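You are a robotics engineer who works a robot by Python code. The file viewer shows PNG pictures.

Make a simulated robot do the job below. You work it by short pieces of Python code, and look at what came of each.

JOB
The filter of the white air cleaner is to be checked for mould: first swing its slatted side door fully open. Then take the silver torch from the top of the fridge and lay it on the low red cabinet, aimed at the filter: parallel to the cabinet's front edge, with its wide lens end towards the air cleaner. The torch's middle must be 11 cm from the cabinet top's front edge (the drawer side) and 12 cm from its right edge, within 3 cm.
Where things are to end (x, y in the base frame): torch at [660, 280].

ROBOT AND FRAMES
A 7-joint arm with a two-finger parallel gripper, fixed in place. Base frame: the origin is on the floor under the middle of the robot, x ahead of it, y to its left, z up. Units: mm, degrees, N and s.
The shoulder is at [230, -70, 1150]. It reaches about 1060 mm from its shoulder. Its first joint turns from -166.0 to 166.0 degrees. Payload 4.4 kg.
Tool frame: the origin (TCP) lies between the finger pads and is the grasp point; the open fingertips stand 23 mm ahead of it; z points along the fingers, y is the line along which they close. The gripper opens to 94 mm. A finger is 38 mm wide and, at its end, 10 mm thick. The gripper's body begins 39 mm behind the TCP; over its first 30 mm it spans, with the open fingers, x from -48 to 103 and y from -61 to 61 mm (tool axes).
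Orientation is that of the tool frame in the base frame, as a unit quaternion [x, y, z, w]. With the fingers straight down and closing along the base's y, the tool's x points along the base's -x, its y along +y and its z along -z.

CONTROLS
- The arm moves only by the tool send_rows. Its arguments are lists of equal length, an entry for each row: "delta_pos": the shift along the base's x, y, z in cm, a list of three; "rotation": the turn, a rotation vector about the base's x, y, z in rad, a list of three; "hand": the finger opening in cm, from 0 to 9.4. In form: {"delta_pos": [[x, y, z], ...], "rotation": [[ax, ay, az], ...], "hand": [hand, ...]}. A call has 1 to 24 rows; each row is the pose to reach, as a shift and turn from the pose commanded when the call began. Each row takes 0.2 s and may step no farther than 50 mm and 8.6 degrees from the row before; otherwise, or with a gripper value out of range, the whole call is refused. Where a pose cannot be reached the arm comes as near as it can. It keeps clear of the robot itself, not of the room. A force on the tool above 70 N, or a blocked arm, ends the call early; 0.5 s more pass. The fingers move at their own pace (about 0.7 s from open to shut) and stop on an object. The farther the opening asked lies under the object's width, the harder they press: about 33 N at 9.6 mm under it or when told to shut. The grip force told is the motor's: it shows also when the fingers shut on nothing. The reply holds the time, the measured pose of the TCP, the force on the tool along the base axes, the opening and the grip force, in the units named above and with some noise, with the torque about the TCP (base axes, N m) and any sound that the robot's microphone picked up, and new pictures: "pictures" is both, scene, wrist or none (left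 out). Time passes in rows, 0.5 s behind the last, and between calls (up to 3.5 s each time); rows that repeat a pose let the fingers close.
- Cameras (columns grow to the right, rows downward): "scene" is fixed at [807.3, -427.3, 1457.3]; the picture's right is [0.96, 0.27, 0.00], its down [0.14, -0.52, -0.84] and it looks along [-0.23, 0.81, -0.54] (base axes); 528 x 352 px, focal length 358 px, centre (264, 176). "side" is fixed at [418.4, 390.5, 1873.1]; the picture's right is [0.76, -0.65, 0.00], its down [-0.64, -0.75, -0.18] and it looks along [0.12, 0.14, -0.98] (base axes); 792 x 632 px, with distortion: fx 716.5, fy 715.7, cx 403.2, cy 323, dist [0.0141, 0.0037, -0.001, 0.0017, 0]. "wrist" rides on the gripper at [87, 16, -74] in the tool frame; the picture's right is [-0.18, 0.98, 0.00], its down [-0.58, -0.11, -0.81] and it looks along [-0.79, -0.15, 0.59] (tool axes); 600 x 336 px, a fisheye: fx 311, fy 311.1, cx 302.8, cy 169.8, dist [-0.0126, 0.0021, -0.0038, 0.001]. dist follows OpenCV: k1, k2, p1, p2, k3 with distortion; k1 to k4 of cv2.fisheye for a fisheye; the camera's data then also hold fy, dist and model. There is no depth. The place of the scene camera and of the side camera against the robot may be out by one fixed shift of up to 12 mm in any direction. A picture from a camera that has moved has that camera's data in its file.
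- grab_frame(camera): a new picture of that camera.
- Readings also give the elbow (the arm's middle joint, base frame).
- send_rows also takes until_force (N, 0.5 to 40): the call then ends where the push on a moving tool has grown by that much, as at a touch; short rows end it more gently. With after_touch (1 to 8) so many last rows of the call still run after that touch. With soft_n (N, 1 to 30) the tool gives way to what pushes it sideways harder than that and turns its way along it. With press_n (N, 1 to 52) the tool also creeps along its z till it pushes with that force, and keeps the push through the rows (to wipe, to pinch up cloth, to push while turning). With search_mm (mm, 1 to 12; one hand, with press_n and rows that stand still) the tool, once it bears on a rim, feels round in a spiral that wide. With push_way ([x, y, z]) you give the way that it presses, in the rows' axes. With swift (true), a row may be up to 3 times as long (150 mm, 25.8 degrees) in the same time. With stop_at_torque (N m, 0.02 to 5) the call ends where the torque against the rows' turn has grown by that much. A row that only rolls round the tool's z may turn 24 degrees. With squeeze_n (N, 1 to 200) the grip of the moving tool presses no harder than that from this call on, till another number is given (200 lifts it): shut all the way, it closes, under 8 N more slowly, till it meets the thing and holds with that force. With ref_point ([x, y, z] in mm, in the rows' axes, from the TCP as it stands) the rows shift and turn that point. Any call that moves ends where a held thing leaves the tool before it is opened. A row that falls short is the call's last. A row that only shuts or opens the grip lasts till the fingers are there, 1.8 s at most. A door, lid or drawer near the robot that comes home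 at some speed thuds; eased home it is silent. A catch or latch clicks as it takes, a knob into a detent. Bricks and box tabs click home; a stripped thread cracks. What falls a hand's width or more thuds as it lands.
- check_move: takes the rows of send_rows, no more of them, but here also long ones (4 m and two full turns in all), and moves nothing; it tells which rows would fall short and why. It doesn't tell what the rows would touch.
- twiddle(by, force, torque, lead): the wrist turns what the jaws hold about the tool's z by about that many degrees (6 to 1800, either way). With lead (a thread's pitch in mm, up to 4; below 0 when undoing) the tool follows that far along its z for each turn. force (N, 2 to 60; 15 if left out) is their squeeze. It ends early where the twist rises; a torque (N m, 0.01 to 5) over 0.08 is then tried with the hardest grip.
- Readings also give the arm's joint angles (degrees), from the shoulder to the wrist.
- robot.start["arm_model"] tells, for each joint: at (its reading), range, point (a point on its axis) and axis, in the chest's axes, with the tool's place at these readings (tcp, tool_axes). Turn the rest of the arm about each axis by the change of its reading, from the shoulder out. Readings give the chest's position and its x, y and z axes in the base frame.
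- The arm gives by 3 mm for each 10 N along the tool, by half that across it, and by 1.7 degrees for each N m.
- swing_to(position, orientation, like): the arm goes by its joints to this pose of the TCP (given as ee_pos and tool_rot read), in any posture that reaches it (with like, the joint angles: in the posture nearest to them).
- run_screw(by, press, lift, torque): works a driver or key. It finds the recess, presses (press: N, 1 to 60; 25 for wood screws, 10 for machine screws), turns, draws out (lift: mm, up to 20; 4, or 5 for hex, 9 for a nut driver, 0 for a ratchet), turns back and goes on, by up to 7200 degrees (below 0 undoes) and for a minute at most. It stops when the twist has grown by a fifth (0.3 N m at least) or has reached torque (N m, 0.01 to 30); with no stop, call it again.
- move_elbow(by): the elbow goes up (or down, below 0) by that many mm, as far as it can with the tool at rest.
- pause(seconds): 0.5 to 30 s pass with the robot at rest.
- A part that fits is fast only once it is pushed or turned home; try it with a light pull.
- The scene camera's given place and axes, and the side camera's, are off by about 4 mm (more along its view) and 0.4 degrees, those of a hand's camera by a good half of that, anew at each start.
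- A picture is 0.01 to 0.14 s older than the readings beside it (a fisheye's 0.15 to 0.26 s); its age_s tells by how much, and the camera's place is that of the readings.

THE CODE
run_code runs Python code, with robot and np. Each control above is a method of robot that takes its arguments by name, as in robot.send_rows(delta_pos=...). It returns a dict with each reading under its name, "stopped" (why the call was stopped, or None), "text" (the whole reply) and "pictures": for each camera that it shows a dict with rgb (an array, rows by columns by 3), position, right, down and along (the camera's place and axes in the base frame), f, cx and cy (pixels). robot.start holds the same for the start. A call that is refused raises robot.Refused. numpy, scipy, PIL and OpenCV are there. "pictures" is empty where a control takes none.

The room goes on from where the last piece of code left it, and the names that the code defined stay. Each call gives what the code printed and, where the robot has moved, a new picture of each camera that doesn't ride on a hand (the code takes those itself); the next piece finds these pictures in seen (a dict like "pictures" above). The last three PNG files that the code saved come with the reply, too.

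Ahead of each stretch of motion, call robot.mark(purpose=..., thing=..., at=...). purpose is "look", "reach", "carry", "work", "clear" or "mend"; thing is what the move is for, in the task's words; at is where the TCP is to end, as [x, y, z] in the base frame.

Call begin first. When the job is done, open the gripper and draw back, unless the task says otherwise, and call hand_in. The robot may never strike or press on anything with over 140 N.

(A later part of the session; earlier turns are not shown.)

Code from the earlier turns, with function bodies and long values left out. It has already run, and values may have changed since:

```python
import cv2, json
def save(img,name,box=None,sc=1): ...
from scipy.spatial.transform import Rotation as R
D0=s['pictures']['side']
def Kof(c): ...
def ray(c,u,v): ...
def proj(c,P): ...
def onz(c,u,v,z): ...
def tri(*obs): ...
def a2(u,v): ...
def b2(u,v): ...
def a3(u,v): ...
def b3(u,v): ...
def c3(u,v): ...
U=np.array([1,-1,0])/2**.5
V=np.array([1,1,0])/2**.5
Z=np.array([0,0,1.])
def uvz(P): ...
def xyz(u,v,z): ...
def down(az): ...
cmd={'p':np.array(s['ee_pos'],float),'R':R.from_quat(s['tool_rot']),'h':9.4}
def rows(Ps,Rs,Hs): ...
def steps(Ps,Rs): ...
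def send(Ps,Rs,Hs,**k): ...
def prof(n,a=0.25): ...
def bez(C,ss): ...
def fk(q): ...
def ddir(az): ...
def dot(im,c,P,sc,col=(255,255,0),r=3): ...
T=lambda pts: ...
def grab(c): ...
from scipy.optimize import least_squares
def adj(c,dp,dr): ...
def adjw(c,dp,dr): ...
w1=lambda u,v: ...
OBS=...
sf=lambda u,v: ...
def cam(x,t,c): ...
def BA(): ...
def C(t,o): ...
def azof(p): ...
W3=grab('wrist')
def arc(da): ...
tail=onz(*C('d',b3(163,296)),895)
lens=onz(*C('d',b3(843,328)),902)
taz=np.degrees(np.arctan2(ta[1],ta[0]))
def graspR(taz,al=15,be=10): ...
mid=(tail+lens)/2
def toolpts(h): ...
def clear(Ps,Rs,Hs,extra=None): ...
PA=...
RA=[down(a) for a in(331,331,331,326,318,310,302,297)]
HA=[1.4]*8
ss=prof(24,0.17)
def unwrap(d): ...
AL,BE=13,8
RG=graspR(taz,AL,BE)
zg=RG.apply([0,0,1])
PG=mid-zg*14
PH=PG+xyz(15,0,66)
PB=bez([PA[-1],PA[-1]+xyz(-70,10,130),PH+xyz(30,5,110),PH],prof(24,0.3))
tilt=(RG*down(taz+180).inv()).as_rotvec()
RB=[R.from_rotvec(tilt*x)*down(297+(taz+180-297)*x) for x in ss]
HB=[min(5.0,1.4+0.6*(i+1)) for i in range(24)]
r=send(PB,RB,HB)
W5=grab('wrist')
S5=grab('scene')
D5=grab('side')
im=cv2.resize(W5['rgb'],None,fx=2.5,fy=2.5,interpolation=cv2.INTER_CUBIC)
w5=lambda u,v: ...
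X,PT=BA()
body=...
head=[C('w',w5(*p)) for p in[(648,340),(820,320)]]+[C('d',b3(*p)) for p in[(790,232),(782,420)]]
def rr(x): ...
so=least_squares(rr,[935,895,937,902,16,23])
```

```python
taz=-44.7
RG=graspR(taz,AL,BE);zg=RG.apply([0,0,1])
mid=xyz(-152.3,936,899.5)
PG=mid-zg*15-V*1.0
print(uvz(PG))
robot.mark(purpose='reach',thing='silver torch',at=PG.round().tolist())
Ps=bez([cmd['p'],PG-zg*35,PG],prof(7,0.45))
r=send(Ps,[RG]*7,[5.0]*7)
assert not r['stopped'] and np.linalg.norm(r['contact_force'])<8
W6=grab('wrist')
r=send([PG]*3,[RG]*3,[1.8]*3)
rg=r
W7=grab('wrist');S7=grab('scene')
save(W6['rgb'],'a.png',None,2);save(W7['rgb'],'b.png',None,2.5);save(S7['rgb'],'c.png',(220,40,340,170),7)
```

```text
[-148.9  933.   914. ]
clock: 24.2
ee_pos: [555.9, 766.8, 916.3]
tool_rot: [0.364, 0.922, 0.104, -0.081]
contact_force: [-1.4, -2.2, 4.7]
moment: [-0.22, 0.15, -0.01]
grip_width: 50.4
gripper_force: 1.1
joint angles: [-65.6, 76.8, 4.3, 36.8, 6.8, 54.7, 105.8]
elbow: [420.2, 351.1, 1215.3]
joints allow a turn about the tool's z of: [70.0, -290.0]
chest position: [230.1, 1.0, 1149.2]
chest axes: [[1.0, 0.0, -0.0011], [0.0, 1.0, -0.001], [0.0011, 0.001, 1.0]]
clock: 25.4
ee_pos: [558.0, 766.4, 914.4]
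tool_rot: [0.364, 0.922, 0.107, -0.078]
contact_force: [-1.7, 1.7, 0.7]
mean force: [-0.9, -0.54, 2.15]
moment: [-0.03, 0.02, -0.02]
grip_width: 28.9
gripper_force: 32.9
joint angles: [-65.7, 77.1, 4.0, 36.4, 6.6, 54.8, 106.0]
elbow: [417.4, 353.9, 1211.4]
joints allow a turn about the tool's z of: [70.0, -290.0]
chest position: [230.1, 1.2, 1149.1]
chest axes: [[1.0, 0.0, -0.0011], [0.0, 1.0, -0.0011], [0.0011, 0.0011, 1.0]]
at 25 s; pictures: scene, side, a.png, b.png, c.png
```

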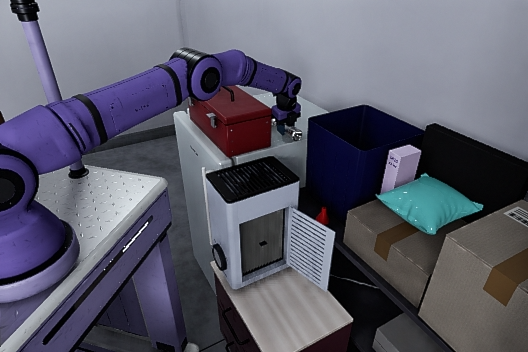

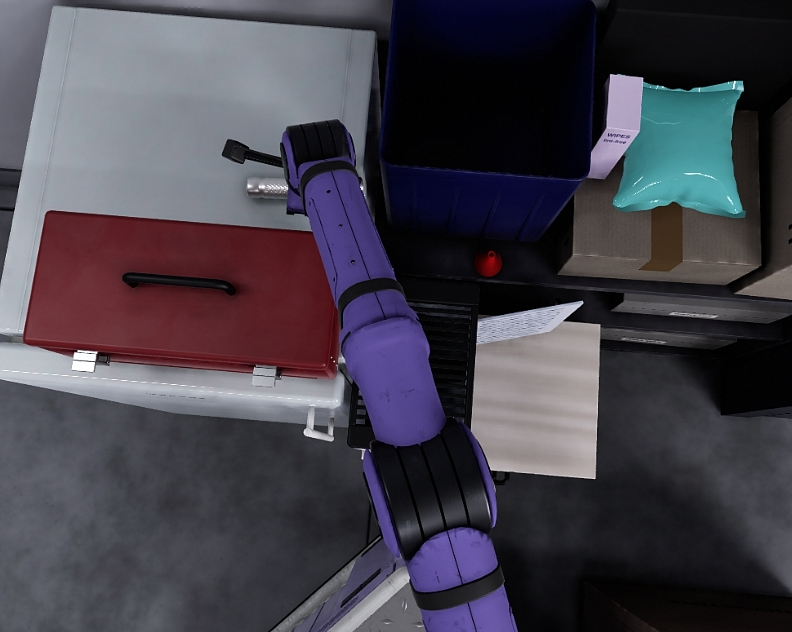

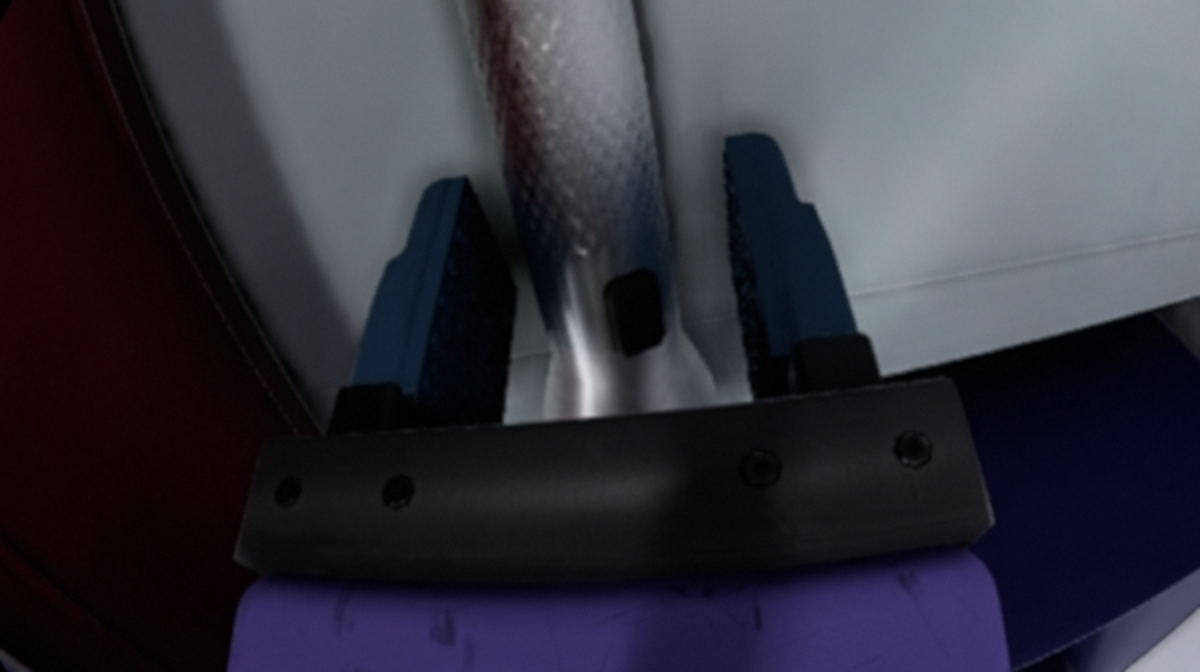

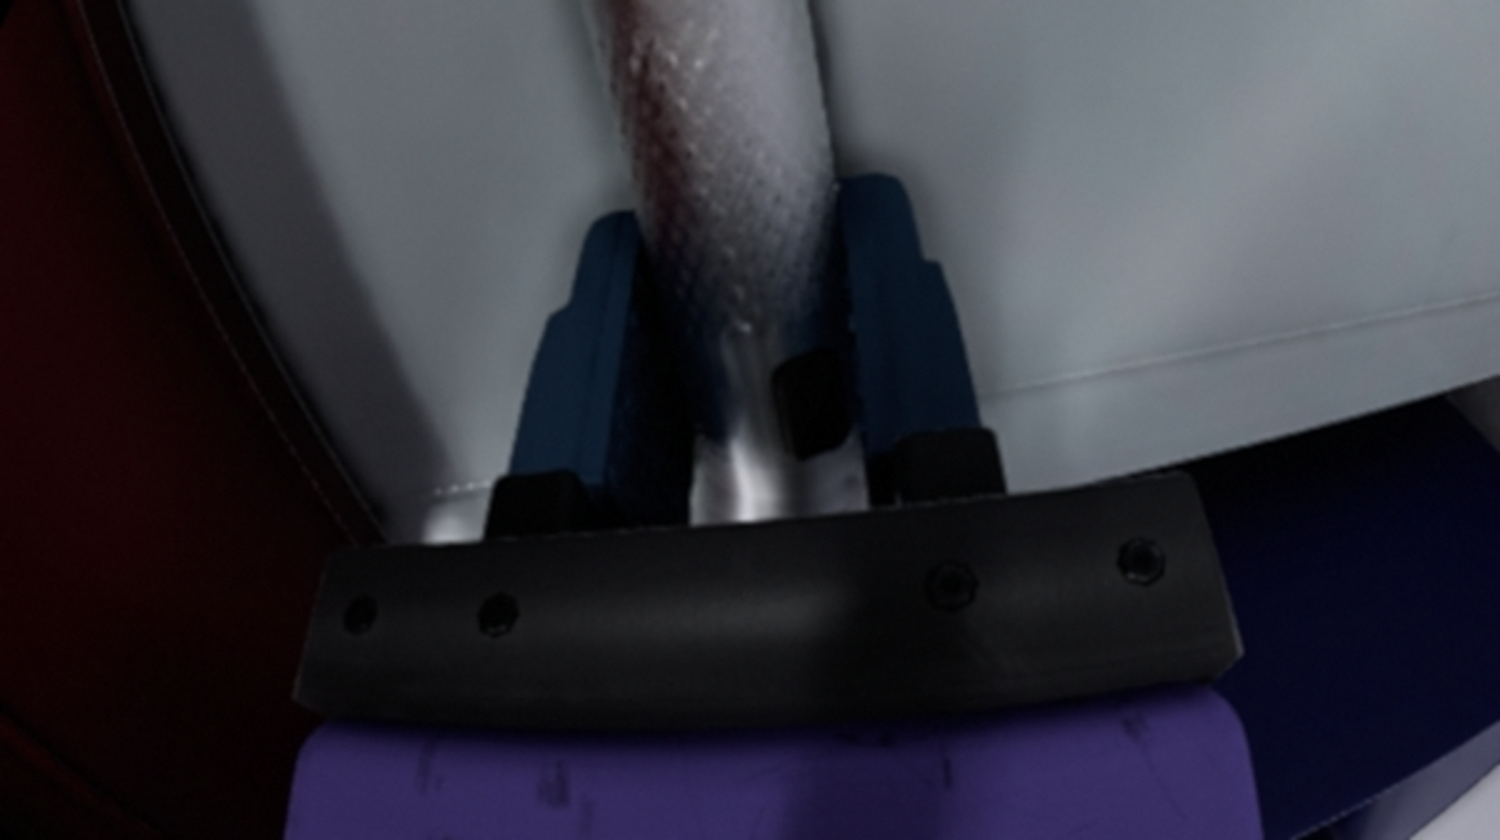

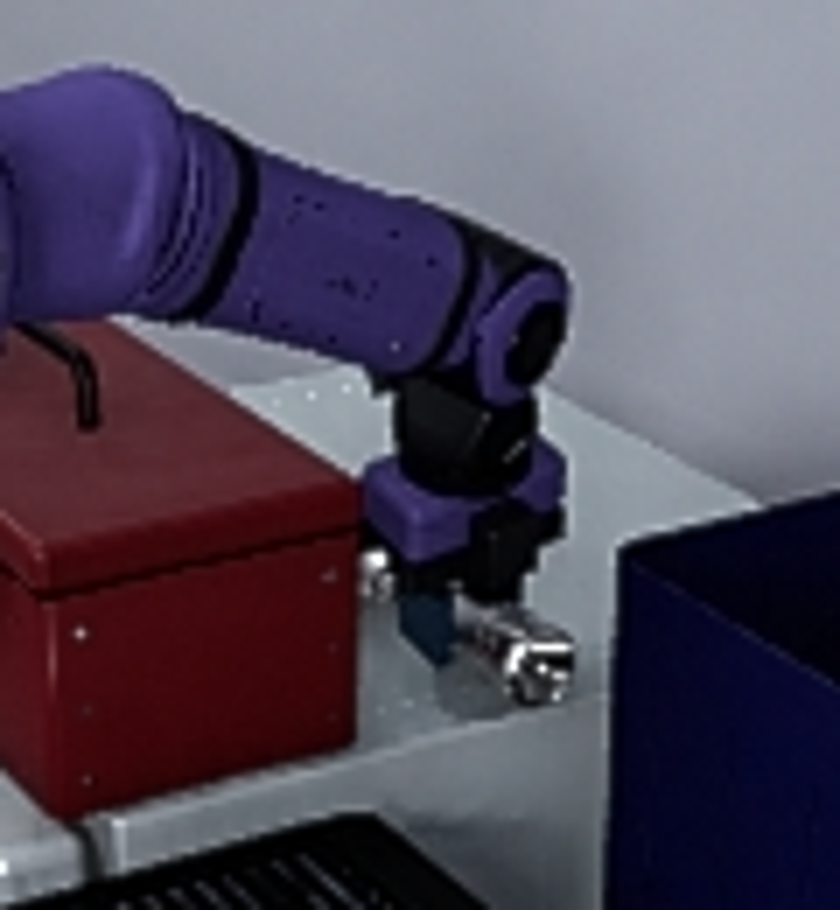

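```python
zc=481
FL=onz(*C('d',b2(127,797)),zc);FR=onz(*C('d',b2(1062,877)),zc);BR=onz(*C('d',b2(1081,258)),zc)
eu=(FR-FL)/np.linalg.norm(FR-FL);ev=np.cross(Z,eu)
print(uvz(FL),uvz(FR),uvz(BR),np.degrees(np.arctan2(eu[1],eu[0])),FR-120*eu+110*ev)
pg=np.array(rg['ee_pos']);Rg=R.from_quat(rg['tool_rot'])
midT=Rg.inv().apply(xyz(-152,938,903)-pg);midT[1]=0;print(midT)
axT=Rg.inv().apply(ddir(taz)+Z*0.05);axT[1]=0;axT/=np.linalg.norm(axT)
nT=np.cross(axT,[0,1,0])
TP=np.array([midT+axT*l+rad*(np.cos(a)*nT+np.sin(a)*np.array([0,1,0])) for l,rad in((-82,15),(-40,15),(0,15),(45,22.5),(82,22.5)) for a in np.arange(0,6.28,.52)])
TURN=135-taz
Rz=lambda a:R.from_rotvec(Z*np.radians(a))
RP=Rz(TURN)*RG
goal=np.array([663,283,zc+18.])
PP=goal-RP.apply(midT);print(PP,uvz(PP))
PL=xyz(-100,922,1058)
s1=prof(8,0.4)
PC=bez([cmd['p'],cmd['p']+xyz(5,0,80),PL],s1);RC=[Rz(a)*RG for a in(0,0,0,1,4,9,14,17)]
print(steps(PC,RC),clear(PC,RC,[2.9]*8),clear(PC,RC,[2.9]*8,TP))
PO=PP+Z*28
PD=bez([PL,PL+xyz(170,-80,60),xyz(275,668,1080),PO+Z*300,PO],prof(24,0.19))
RD_=[Rz(17+(TURN-17)*x)*RG for x in np.r_[prof(22,0.12),1,1]]
sv=dict(cmd);cmd.update(p=PC[-1],R=RC[-1]);print(steps(PD,RD_));cmd.update(sv)
print(clear(PD,RD_,[2.9]*24),clear(PD,RD_,[2.9]*24,TP));print(uvz(np.array(PD)))
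print(robot.check_move(**unwrap(rows(PC[1::2]+PD[1::2]+[PP-Z*10],RC[1::2]+RD_[1::2]+[RP],[1.8]*17)))['text'])
```

```text
[-56.3 565.  481. ] [389.1 565.2 481. ] [388.3 865.2 481. ] -44.97121378311614 [667.60756395 287.15179546 481.        ]
[ 1.9175702   0.         12.25052172]
[660.86243113 287.40202444 510.39321456] [264.1 670.5 510.4]
(np.float64(27.21515489127682), np.float64(5.0000000000000036)) {'cleaner': (113.7, 0), 'bin': (46.9, 0), 'toolbox': (16.5, 1), 'fridge': (10.7, 0), 'carton': (378.5, 0), 'wipes': (315.4, 7), 'cab': (424.4, 0)} {'cleaner': (92.8, 0), 'bin': (11.9, 4), 'toolbox': (43.1, 7), 'fridge': (9.2, 0), 'carton': (336.8, 0), 'wipes': (279.8, 7), 'cab': (421.0, 0)}
(np.float64(41.34882513514244), np.float64(8.102063329540627))
{'cleaner': (59.9, 21), 'bin': (70.2, 1), 'toolbox': (37.8, 2), 'fridge': (150.3, 0), 'carton': (152.3, 16), 'wipes': (188.6, 10), 'cab': (33.6, 23)} {'cleaner': (70.5, 17), 'bin': (47.9, 0), 'toolbox': (22.8, 2), 'fridge': (148.9, 0), 'carton': (158.7, 13), 'wipes': (152.6, 8), 'cab': (32.1, 23)}
[[ -93.8  919.  1060.1]
 [ -76.1  910.2 1065.6]
 [ -49.2  895.8 1072.3]
 [ -16.2  876.7 1077.8]
 [  18.9  855.2 1080. ]
 [  53.4  832.6 1078.1]
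 [  87.1  809.6 1071.5]
 [ 119.4  786.7 1059.8]
 [ 149.6  764.5 1042.3]
 [ 176.6  744.  1018.8]
 [ 199.7  725.9  989.7]
 [ 218.5  710.8  956.1]
 [ 233.   698.9  919.3]
 [ 243.8  689.7  880.5]
 [ 251.5  683.   840.5]
 [ 256.8  678.1  799.7]
 [ 260.3  674.8  758.7]
 [ 262.4  672.7  717.4]
 [ 263.6  671.4  676.1]
 [ 264.   670.8  634.9]
 [ 264.1  670.6  596.6]
 [ 264.1  670.5  565.5]
 [ 264.1  670.5  545.3]
 [ 264.1  670.5  538.4]]
every row is in reach
at 25 s; pictures: scene, side
```

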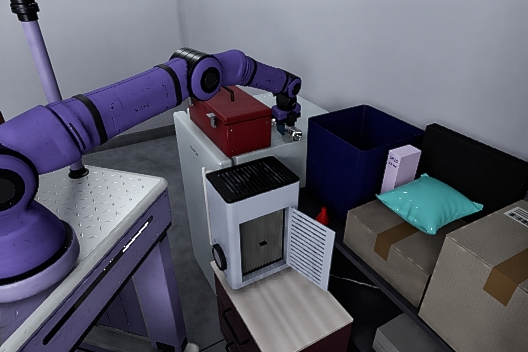

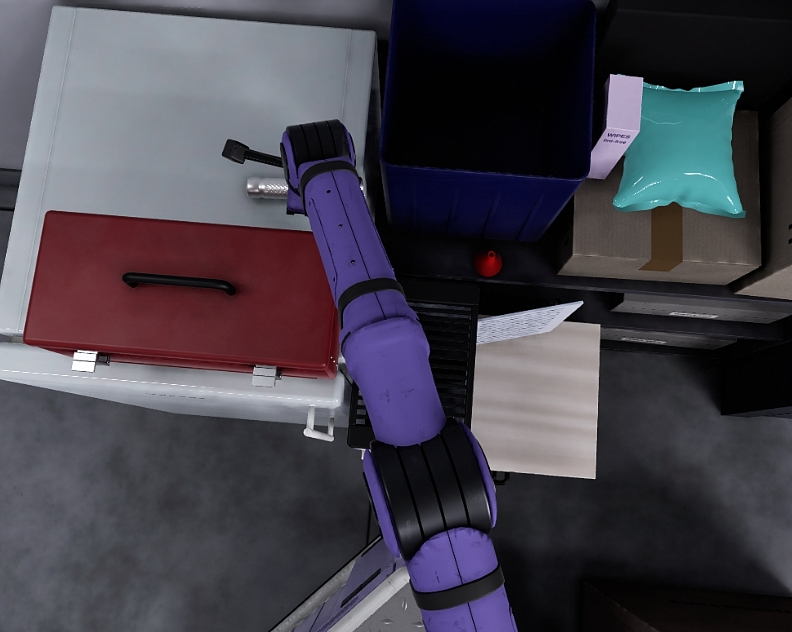

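```python
PL=xyz(-125,928,1068)
PC=bez([cmd['p'],cmd['p']+xyz(0,3,115),PL],s1);RC=[Rz(a)*RG for a in(0,0,0,1,4,9,14,17)]
print(steps(PC,RC),clear(PC,RC,[2.9]*8),clear(PC,RC,[2.9]*8,TP))
PD=bez([PL,PL+xyz(190,-70,50),xyz(290,668,1080),PO+Z*300+U*8,PO],prof(24,0.21))
sv=dict(cmd);cmd.update(p=PC[-1],R=RC[-1]);st=steps(PD,RD_);cmd.update(sv);print(st)
c1,c2=clear(PD,RD_,[2.9]*24),clear(PD,RD_,[2.9]*24,TP);print(c1,c2)
assert st[0]<49 and min(v[0] for v in list(c1.values())+list(c2.values()))>20
robot.mark(purpose='carry',thing='silver torch',at=PP.round().tolist())
r=send(PC,RC,[1.8]*8)
W8=grab('wrist')
assert not r['stopped'] and r['grip_width']>27
r=send(PD,RD_,[1.8]*24)
W9=grab('wrist');S9=grab('scene');D9=grab('side')
save(np.vstack([W8['rgb'],W9['rgb']]),'a.png',None,2);save(S9['rgb'],'b.png',(200,220,380,352),6);save(D9['rgb'],'c.png',(430,290,630,500),5)
```

```text
(np.float64(27.77335641621114), np.float64(5.0000000000000036)) {'cleaner': (114.1, 0), 'bin': (47.2, 0), 'toolbox': (16.7, 0), 'fridge': (10.9, 0), 'carton': (378.9, 0), 'wipes': (333.7, 0), 'cab': (424.7, 0)} {'cleaner': (93.0, 0), 'bin': (27.2, 4), 'toolbox': (52.7, 7), 'fridge': (9.4, 0), 'carton': (337.2, 0), 'wipes': (305.7, 7), 'cab': (421.1, 0)}
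(np.float64(43.43100745245353), np.float64(8.102063329540627))
{'cleaner': (59.9, 23), 'bin': (82.8, 2), 'toolbox': (47.5, 2), 'fridge': (159.8, 0), 'carton': (152.4, 16), 'wipes': (183.3, 10), 'cab': (33.6, 23)} {'cleaner': (73.7, 23), 'bin': (57.5, 0), 'toolbox': (31.0, 2), 'fridge': (158.3, 0), 'carton': (156.9, 14), 'wipes': (148.8, 9), 'cab': (32.1, 23)}
clock: 27.6
ee_pos: [571.6, 745.9, 1066.6]
tool_rot: [0.225, 0.965, 0.095, -0.094]
contact_force: [0.3, 0.0, -1.3]
moment: [-0.01, 0.03, -0.03]
grip_width: 28.9
gripper_force: 32.6
joint angles: [-62.3, 66.6, 8.1, 37.4, 5.8, 67.8, 89.4]
elbow: [432.6, 328.1, 1295.3]
joints allow a turn about the tool's z of: [90.0, -280.0]
chest position: [230.3, 1.2, 1149.1]
chest axes: [[1.0, 0.0, -0.0013], [0.0, 1.0, -0.0011], [0.0013, 0.0011, 1.0]]
clock: 32.9
ee_pos: [661.6, 288.6, 539.1]
tool_rot: [0.921, -0.368, 0.077, 0.106]
contact_force: [0.0, 0.1, -1.8]
moment: [-0.02, 0.0, -0.02]
grip_width: 28.9
gripper_force: 32.9
joint angles: [-35.8, 90.4, 10.6, 80.0, -59.5, 28.7, -42.7]
elbow: [602.9, 209.1, 1105.0]
joints allow a turn about the tool's z of: [300.0, -130.0]
chest position: [231.1, 1.0, 1148.2]
chest axes: [[1.0, 0.0, -0.0015], [0.0, 1.0, -0.0006], [0.0015, 0.0006, 1.0]]
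at 33 s; pictures: scene, side, a.png, b.png, c.png
```

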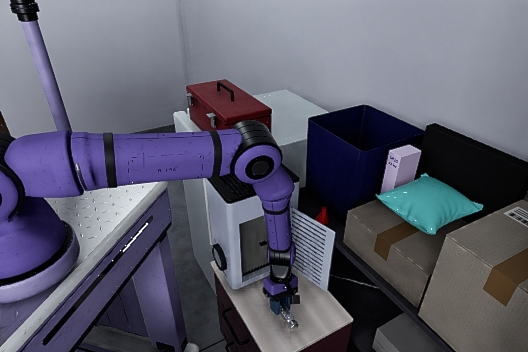

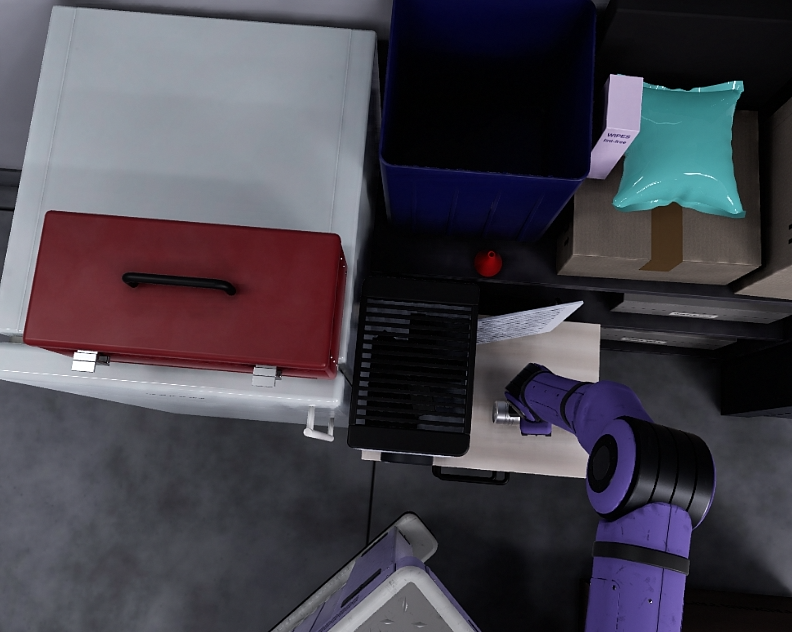

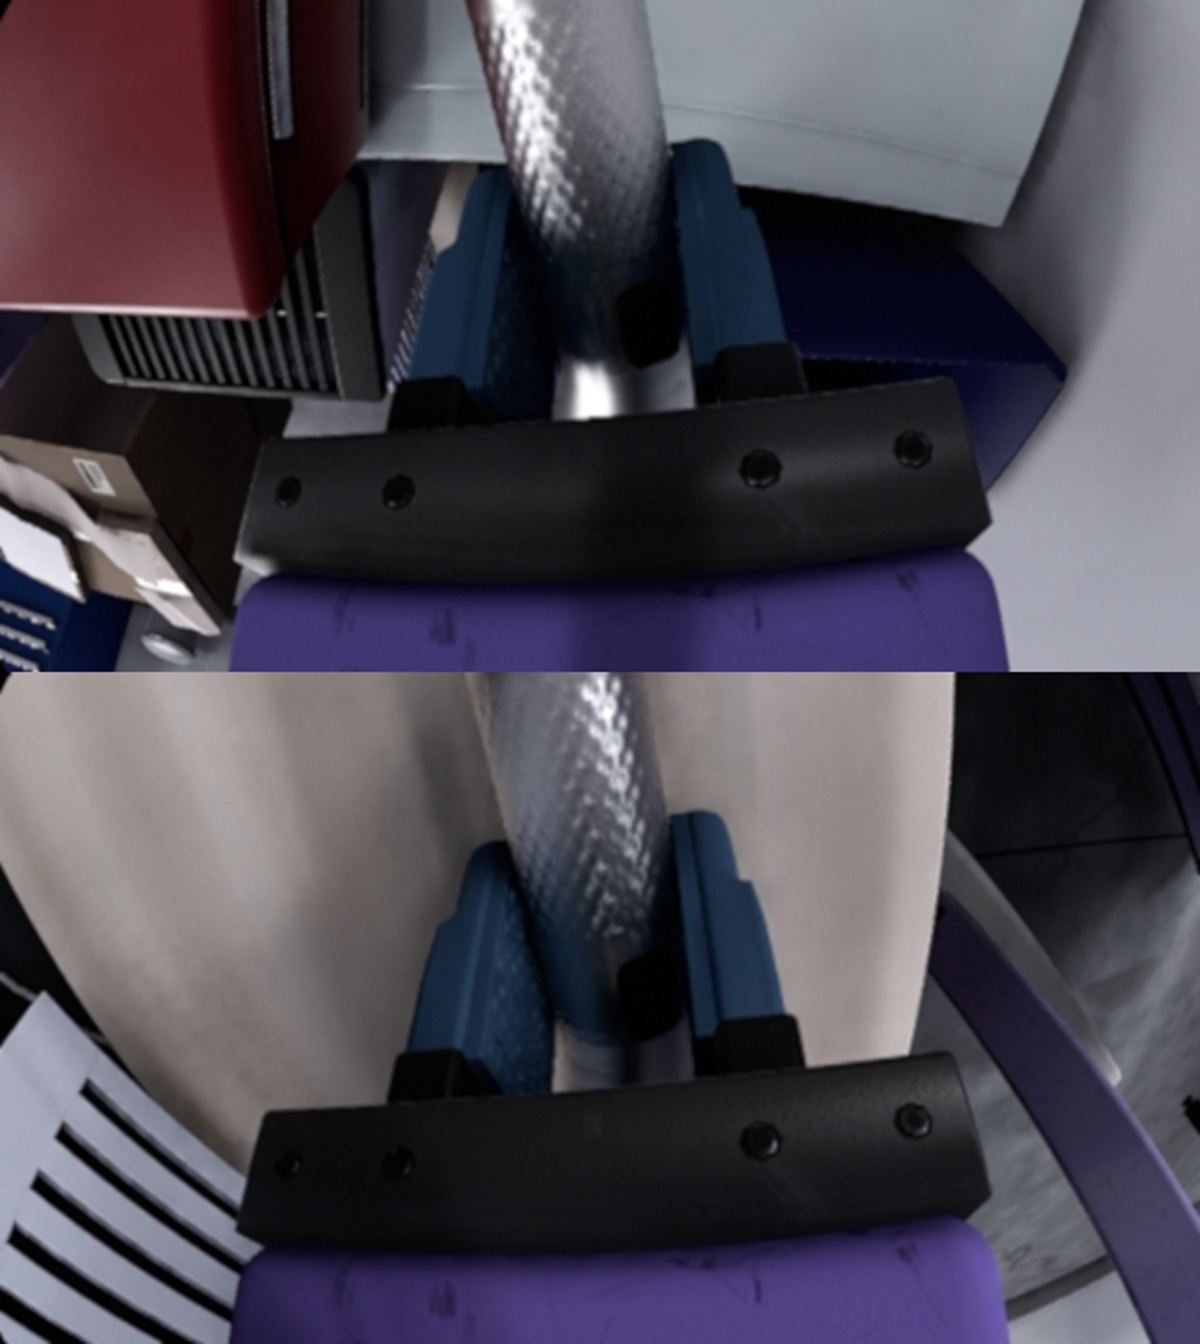

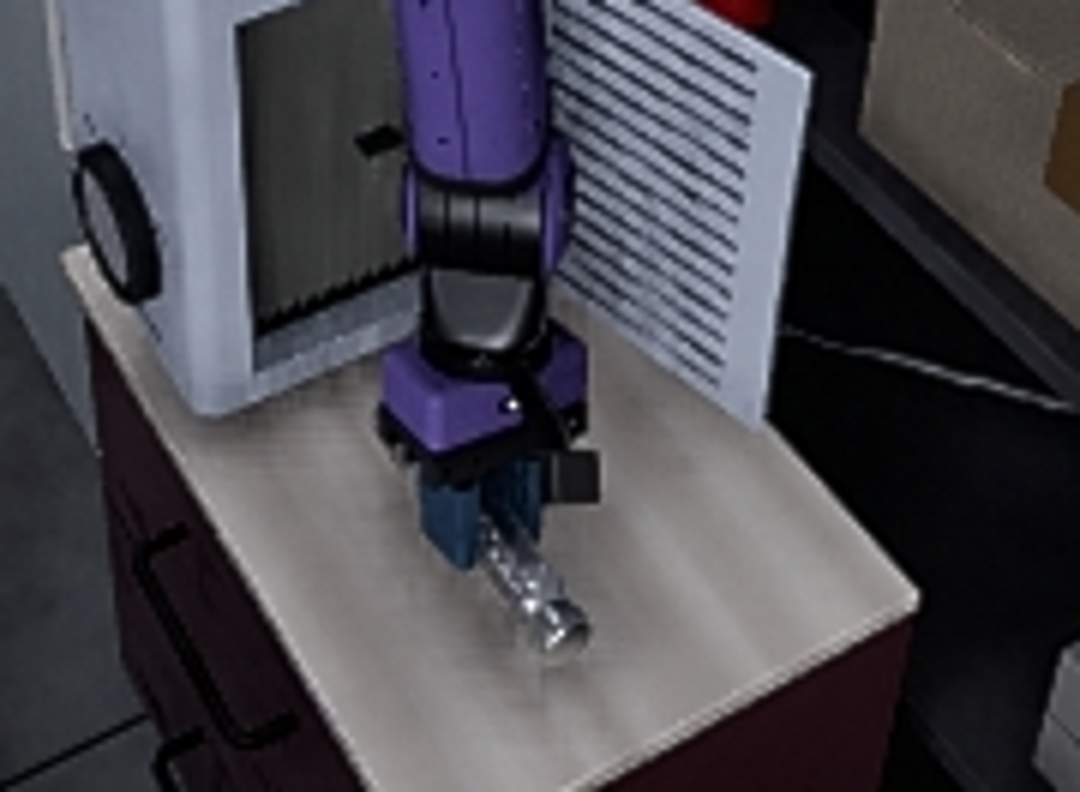

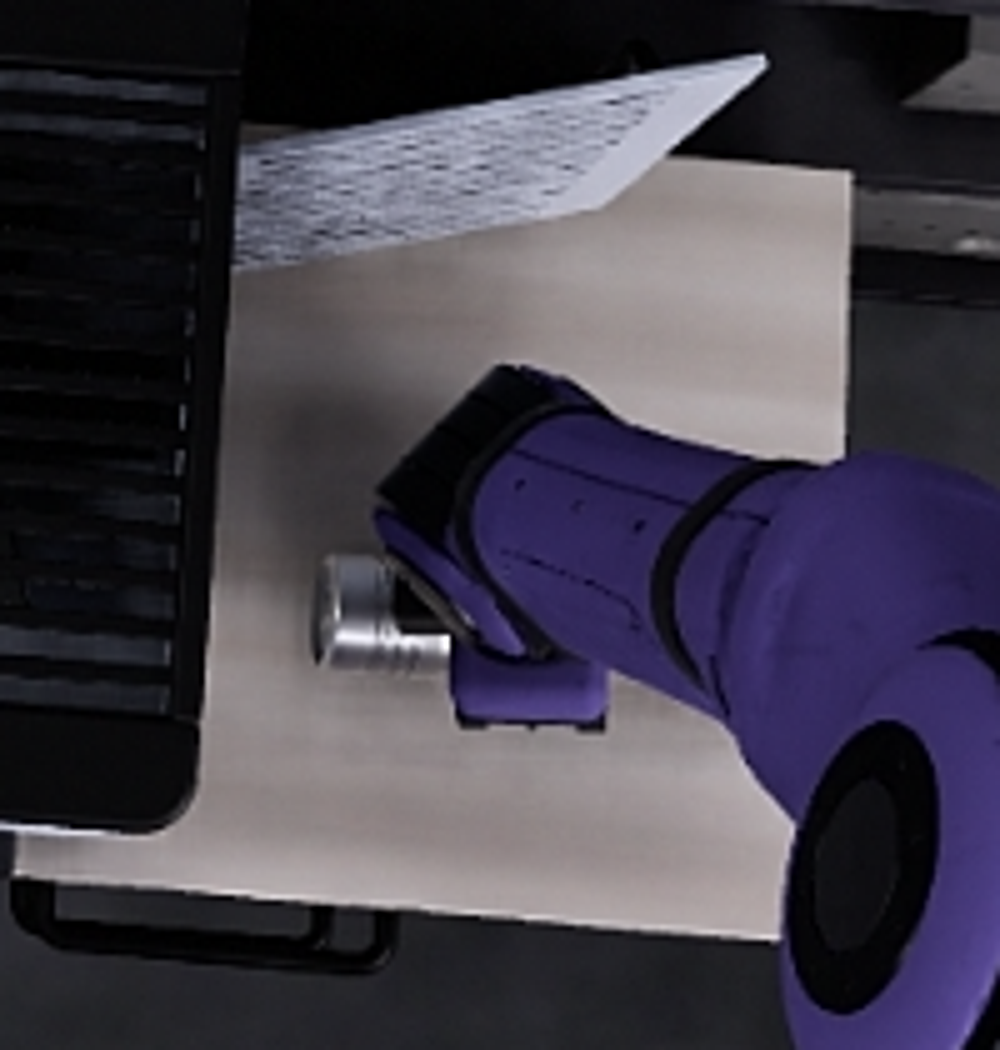

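```python
robot.mark(purpose='carry',thing='silver torch',at=PP.round().tolist())
dz=np.cumsum([4,5,5,4,3]+[2]*11)
r=send([PO-Z*d for d in dz],[RP]*len(dz),[1.8]*len(dz),until_force=3)
W10=grab('wrist');S10=grab('scene')
save(W10['rgb'],'a.png',None,2);save(S10['rgb'],'b.png',(200,220,380,352),6)
```

```text
clock: 35.0
ee_pos: [663.9, 286.9, 513.7]
tool_rot: [0.92, -0.369, 0.076, 0.106]
contact_force: [-0.5, 1.0, -3.6]
moment: [0.01, -0.03, 0.0]
grip_width: 28.9
gripper_force: 32.5
joint angles: [-35.7, 93.6, 10.7, 76.3, -59.3, 29.0, -43.8]
elbow: [600.1, 205.1, 1081.1]
joints allow a turn about the tool's z of: [300.0, -130.0]
chest position: [231.1, 0.9, 1148.2]
chest axes: [[1.0, 0.0, -0.0015], [0.0, 1.0, -0.0006], [0.0015, 0.0006, 1.0]]
stopped in row 8: the force on the tool changed by as much as was asked; the commanded pose now lies on the row's line, as far along as the tool got
at 35 s; pictures: scene, side, a.png, b.png
```

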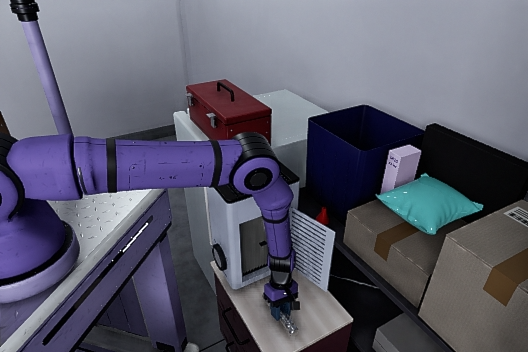

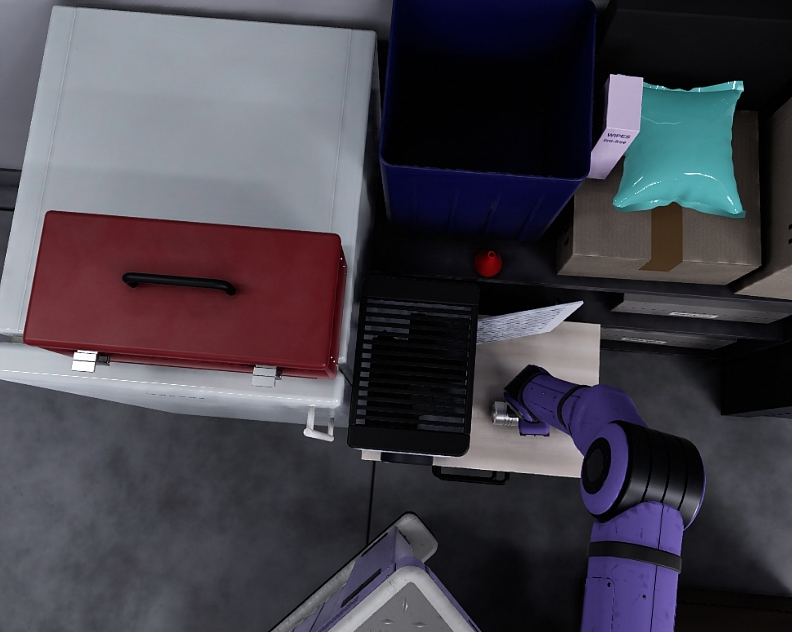

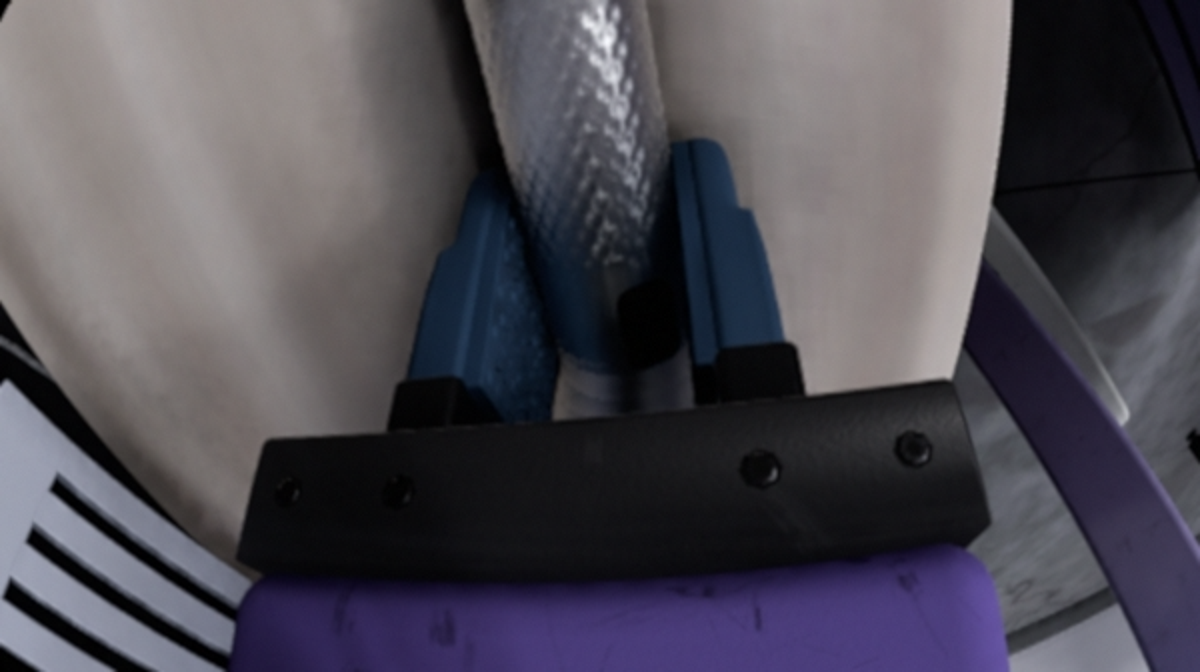

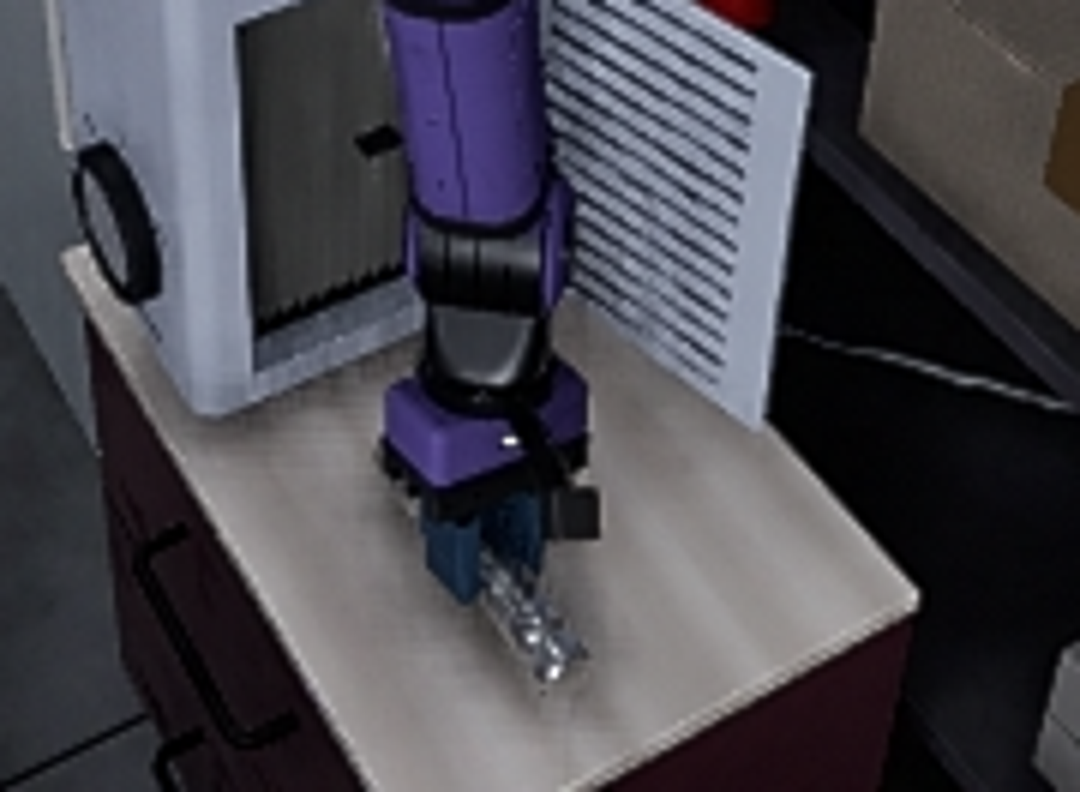

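```python
r=robot.pause(seconds=0.6);print(r['text'])
def edgepts(W,rows_,x0,x1):
    g=cv2.GaussianBlur(W['rgb'].astype(float)[...,0],(3,3),0);o=[]
    for y in rows_:
        d=np.abs(np.gradient(g[y]))[x0:x1];k=int(d.argmax());k=min(max(k,1),len(d)-2)
        o.append((x0+k+(d[k+1]-d[k-1])/(2*(2*d[k]-d[k-1]-d[k+1])+1e-9),y))
    return o
for W,f,b in((W9,edgepts(W9,range(5,70,12),455,500),edgepts(W9,range(95,145,10),1,40)),(W10,edgepts(W10,range(5,95,15),480,520),edgepts(W10,range(158,180,5),1,30))):
    for z in(474,478,482,486):
        vf=np.mean([uvz(onz(*C('w',(W,u,v)),z))[1] for u,v in f]);vb=np.median([uvz(onz(*C('w',(W,u,v)),z))[1] for u,v in b])
        print(z,vf.round(1),vb.round(1),(vb-vf).round(1))
```

```text
clock: 35.6
ee_pos: [663.9, 286.9, 513.8]
tool_rot: [0.92, -0.369, 0.076, 0.106]
contact_force: [-1.1, -0.1, -1.8]
mean force: [-0.08, -0.1, -2.29]
moment: [0.0, -0.01, 0.03]
grip_width: 28.9
gripper_force: 33.3
joint angles: [-35.7, 93.6, 10.7, 76.3, -59.3, 29.0, -43.7]
elbow: [600.1, 205.1, 1081.1]
chest position: [231.1, 0.9, 1148.2]
chest axes: [[1.0, 0.0, -0.0015], [0.0, 1.0, -0.0006], [0.0015, 0.0006, 1.0]]
474 557.7 873.1 315.4
478 560.6 868.0 307.5
482 563.4 862.8 299.4
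486 566.2 857.7 291.5
474 554.1 874.6 320.5
478 557.5 868.4 310.9
482 560.9 862.3 301.4
486 564.3 856.1 291.8
at 36 s; pictures: scene, side
```

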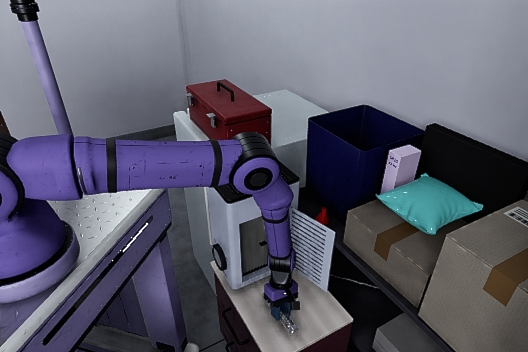

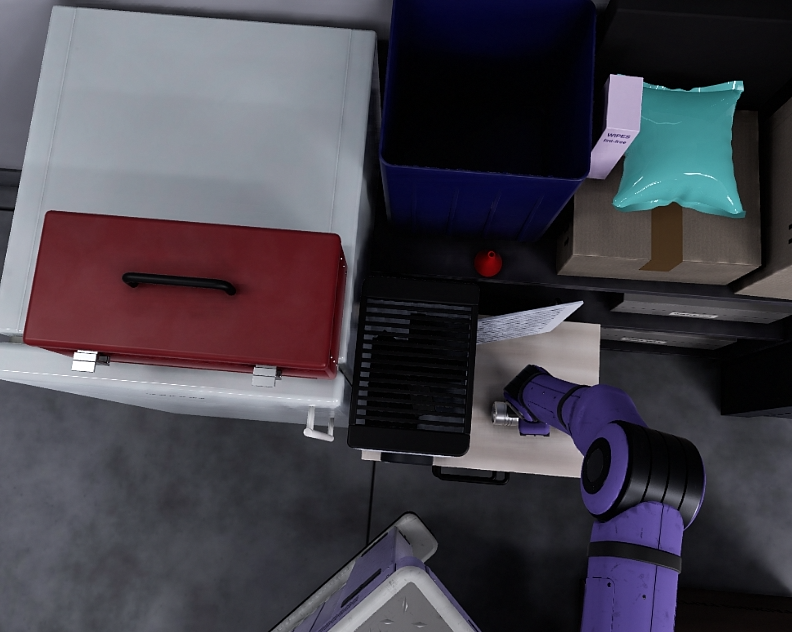

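```python
p=cmd['p'].copy();q=cmd['R']
r=send([p-Z*d for d in(1.1,2.2,2.2,2.2)],[q]*4,[1.8]*4)
```

```text
clock: 36.5
ee_pos: [663.9, 287.4, 513.5]
tool_rot: [0.921, -0.367, 0.078, 0.107]
contact_force: [-1.7, -2.5, 6.3]
mean force: [-3.0, -2.2, 6.12]
moment: [-0.12, -0.05, -0.02]
grip_width: 28.9
gripper_force: 33.2
joint angles: [-35.8, 93.7, 10.8, 76.1, -59.2, 29.3, -43.9]
elbow: [599.8, 206.3, 1077.8]
joints allow a turn about the tool's z of: [300.0, -130.0]
chest position: [230.8, 0.8, 1148.2]
chest axes: [[1.0, 0.0, -0.0012], [0.0, 1.0, -0.0004], [0.0012, 0.0004, 1.0]]
at 37 s; pictures: scene, side
```

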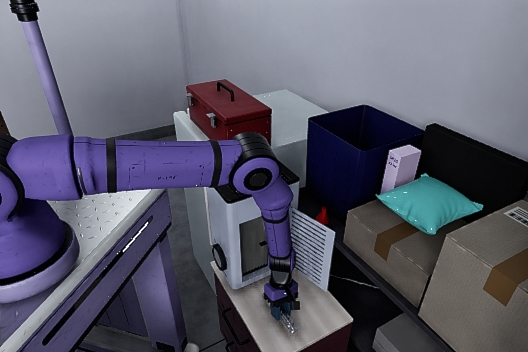

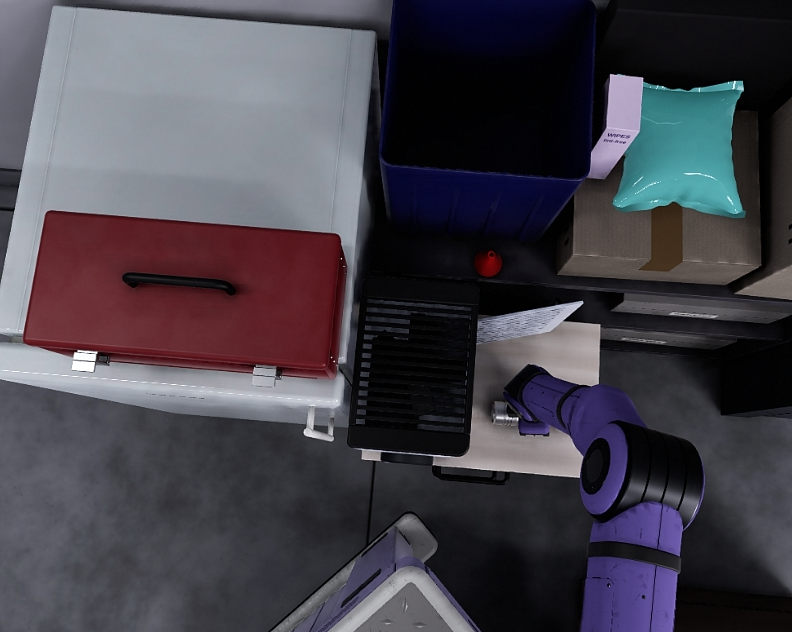

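```python
p=cmd['p'].copy();q=cmd['R'];zt_=q.apply([0,0,1])
PE=xyz(350,620,760)
Ps=[p+Z*d for d in(1.5,1.8,2.0,2.5,4)]
Ps+=bez([Ps[-1],Ps[-1]-zt_*70,Ps[-1]+Z*160,PE],prof(12,0.4))
Hs=[2.5,3.0,3.5,4.3,5.2]+[6.0,7.0,8.0,9.4]+[9.4]*8
print(steps(Ps,[q]*17),clear(Ps,[q]*17,Hs))
robot.mark(purpose='clear',thing='silver torch',at=PE.round().tolist())
r=send(Ps,[q]*17,Hs)
S11=grab('scene');D11=grab('side')
save(S11['rgb'],'b.png',(200,190,380,352),6);save(D11['rgb'],'c.png',(430,290,630,500),5)
```

```text
(np.float64(32.67578351471996), np.float64(0.0)) {'cleaner': (57.9, 7), 'bin': (206.2, 7), 'toolbox': (252.4, 9), 'fridge': (231.9, 7), 'carton': (162.0, 8), 'wipes': (219.5, 7), 'cab': (8.3, 2)}
clock: 41.0
ee_pos: [684.7, 190.1, 760.0]
tool_rot: [0.92, -0.368, 0.079, 0.106]
contact_force: [0.9, 0.1, -0.4]
moment: [0.0, -0.01, 0.02]
grip_width: 93.8
gripper_force: 0.0
joint angles: [-27.7, 62.0, 8.4, 109.5, -60.5, 25.4, -45.7]
elbow: [609.5, 133.5, 1332.6]
joints allow a turn about the tool's z of: [330.0, -130.0]
chest position: [231.0, 0.7, 1148.2]
chest axes: [[1.0, 0.0, -0.0014], [0.0, 1.0, -0.0003], [0.0014, 0.0003, 1.0]]
at 41 s; pictures: scene, side, b.png, c.png
```

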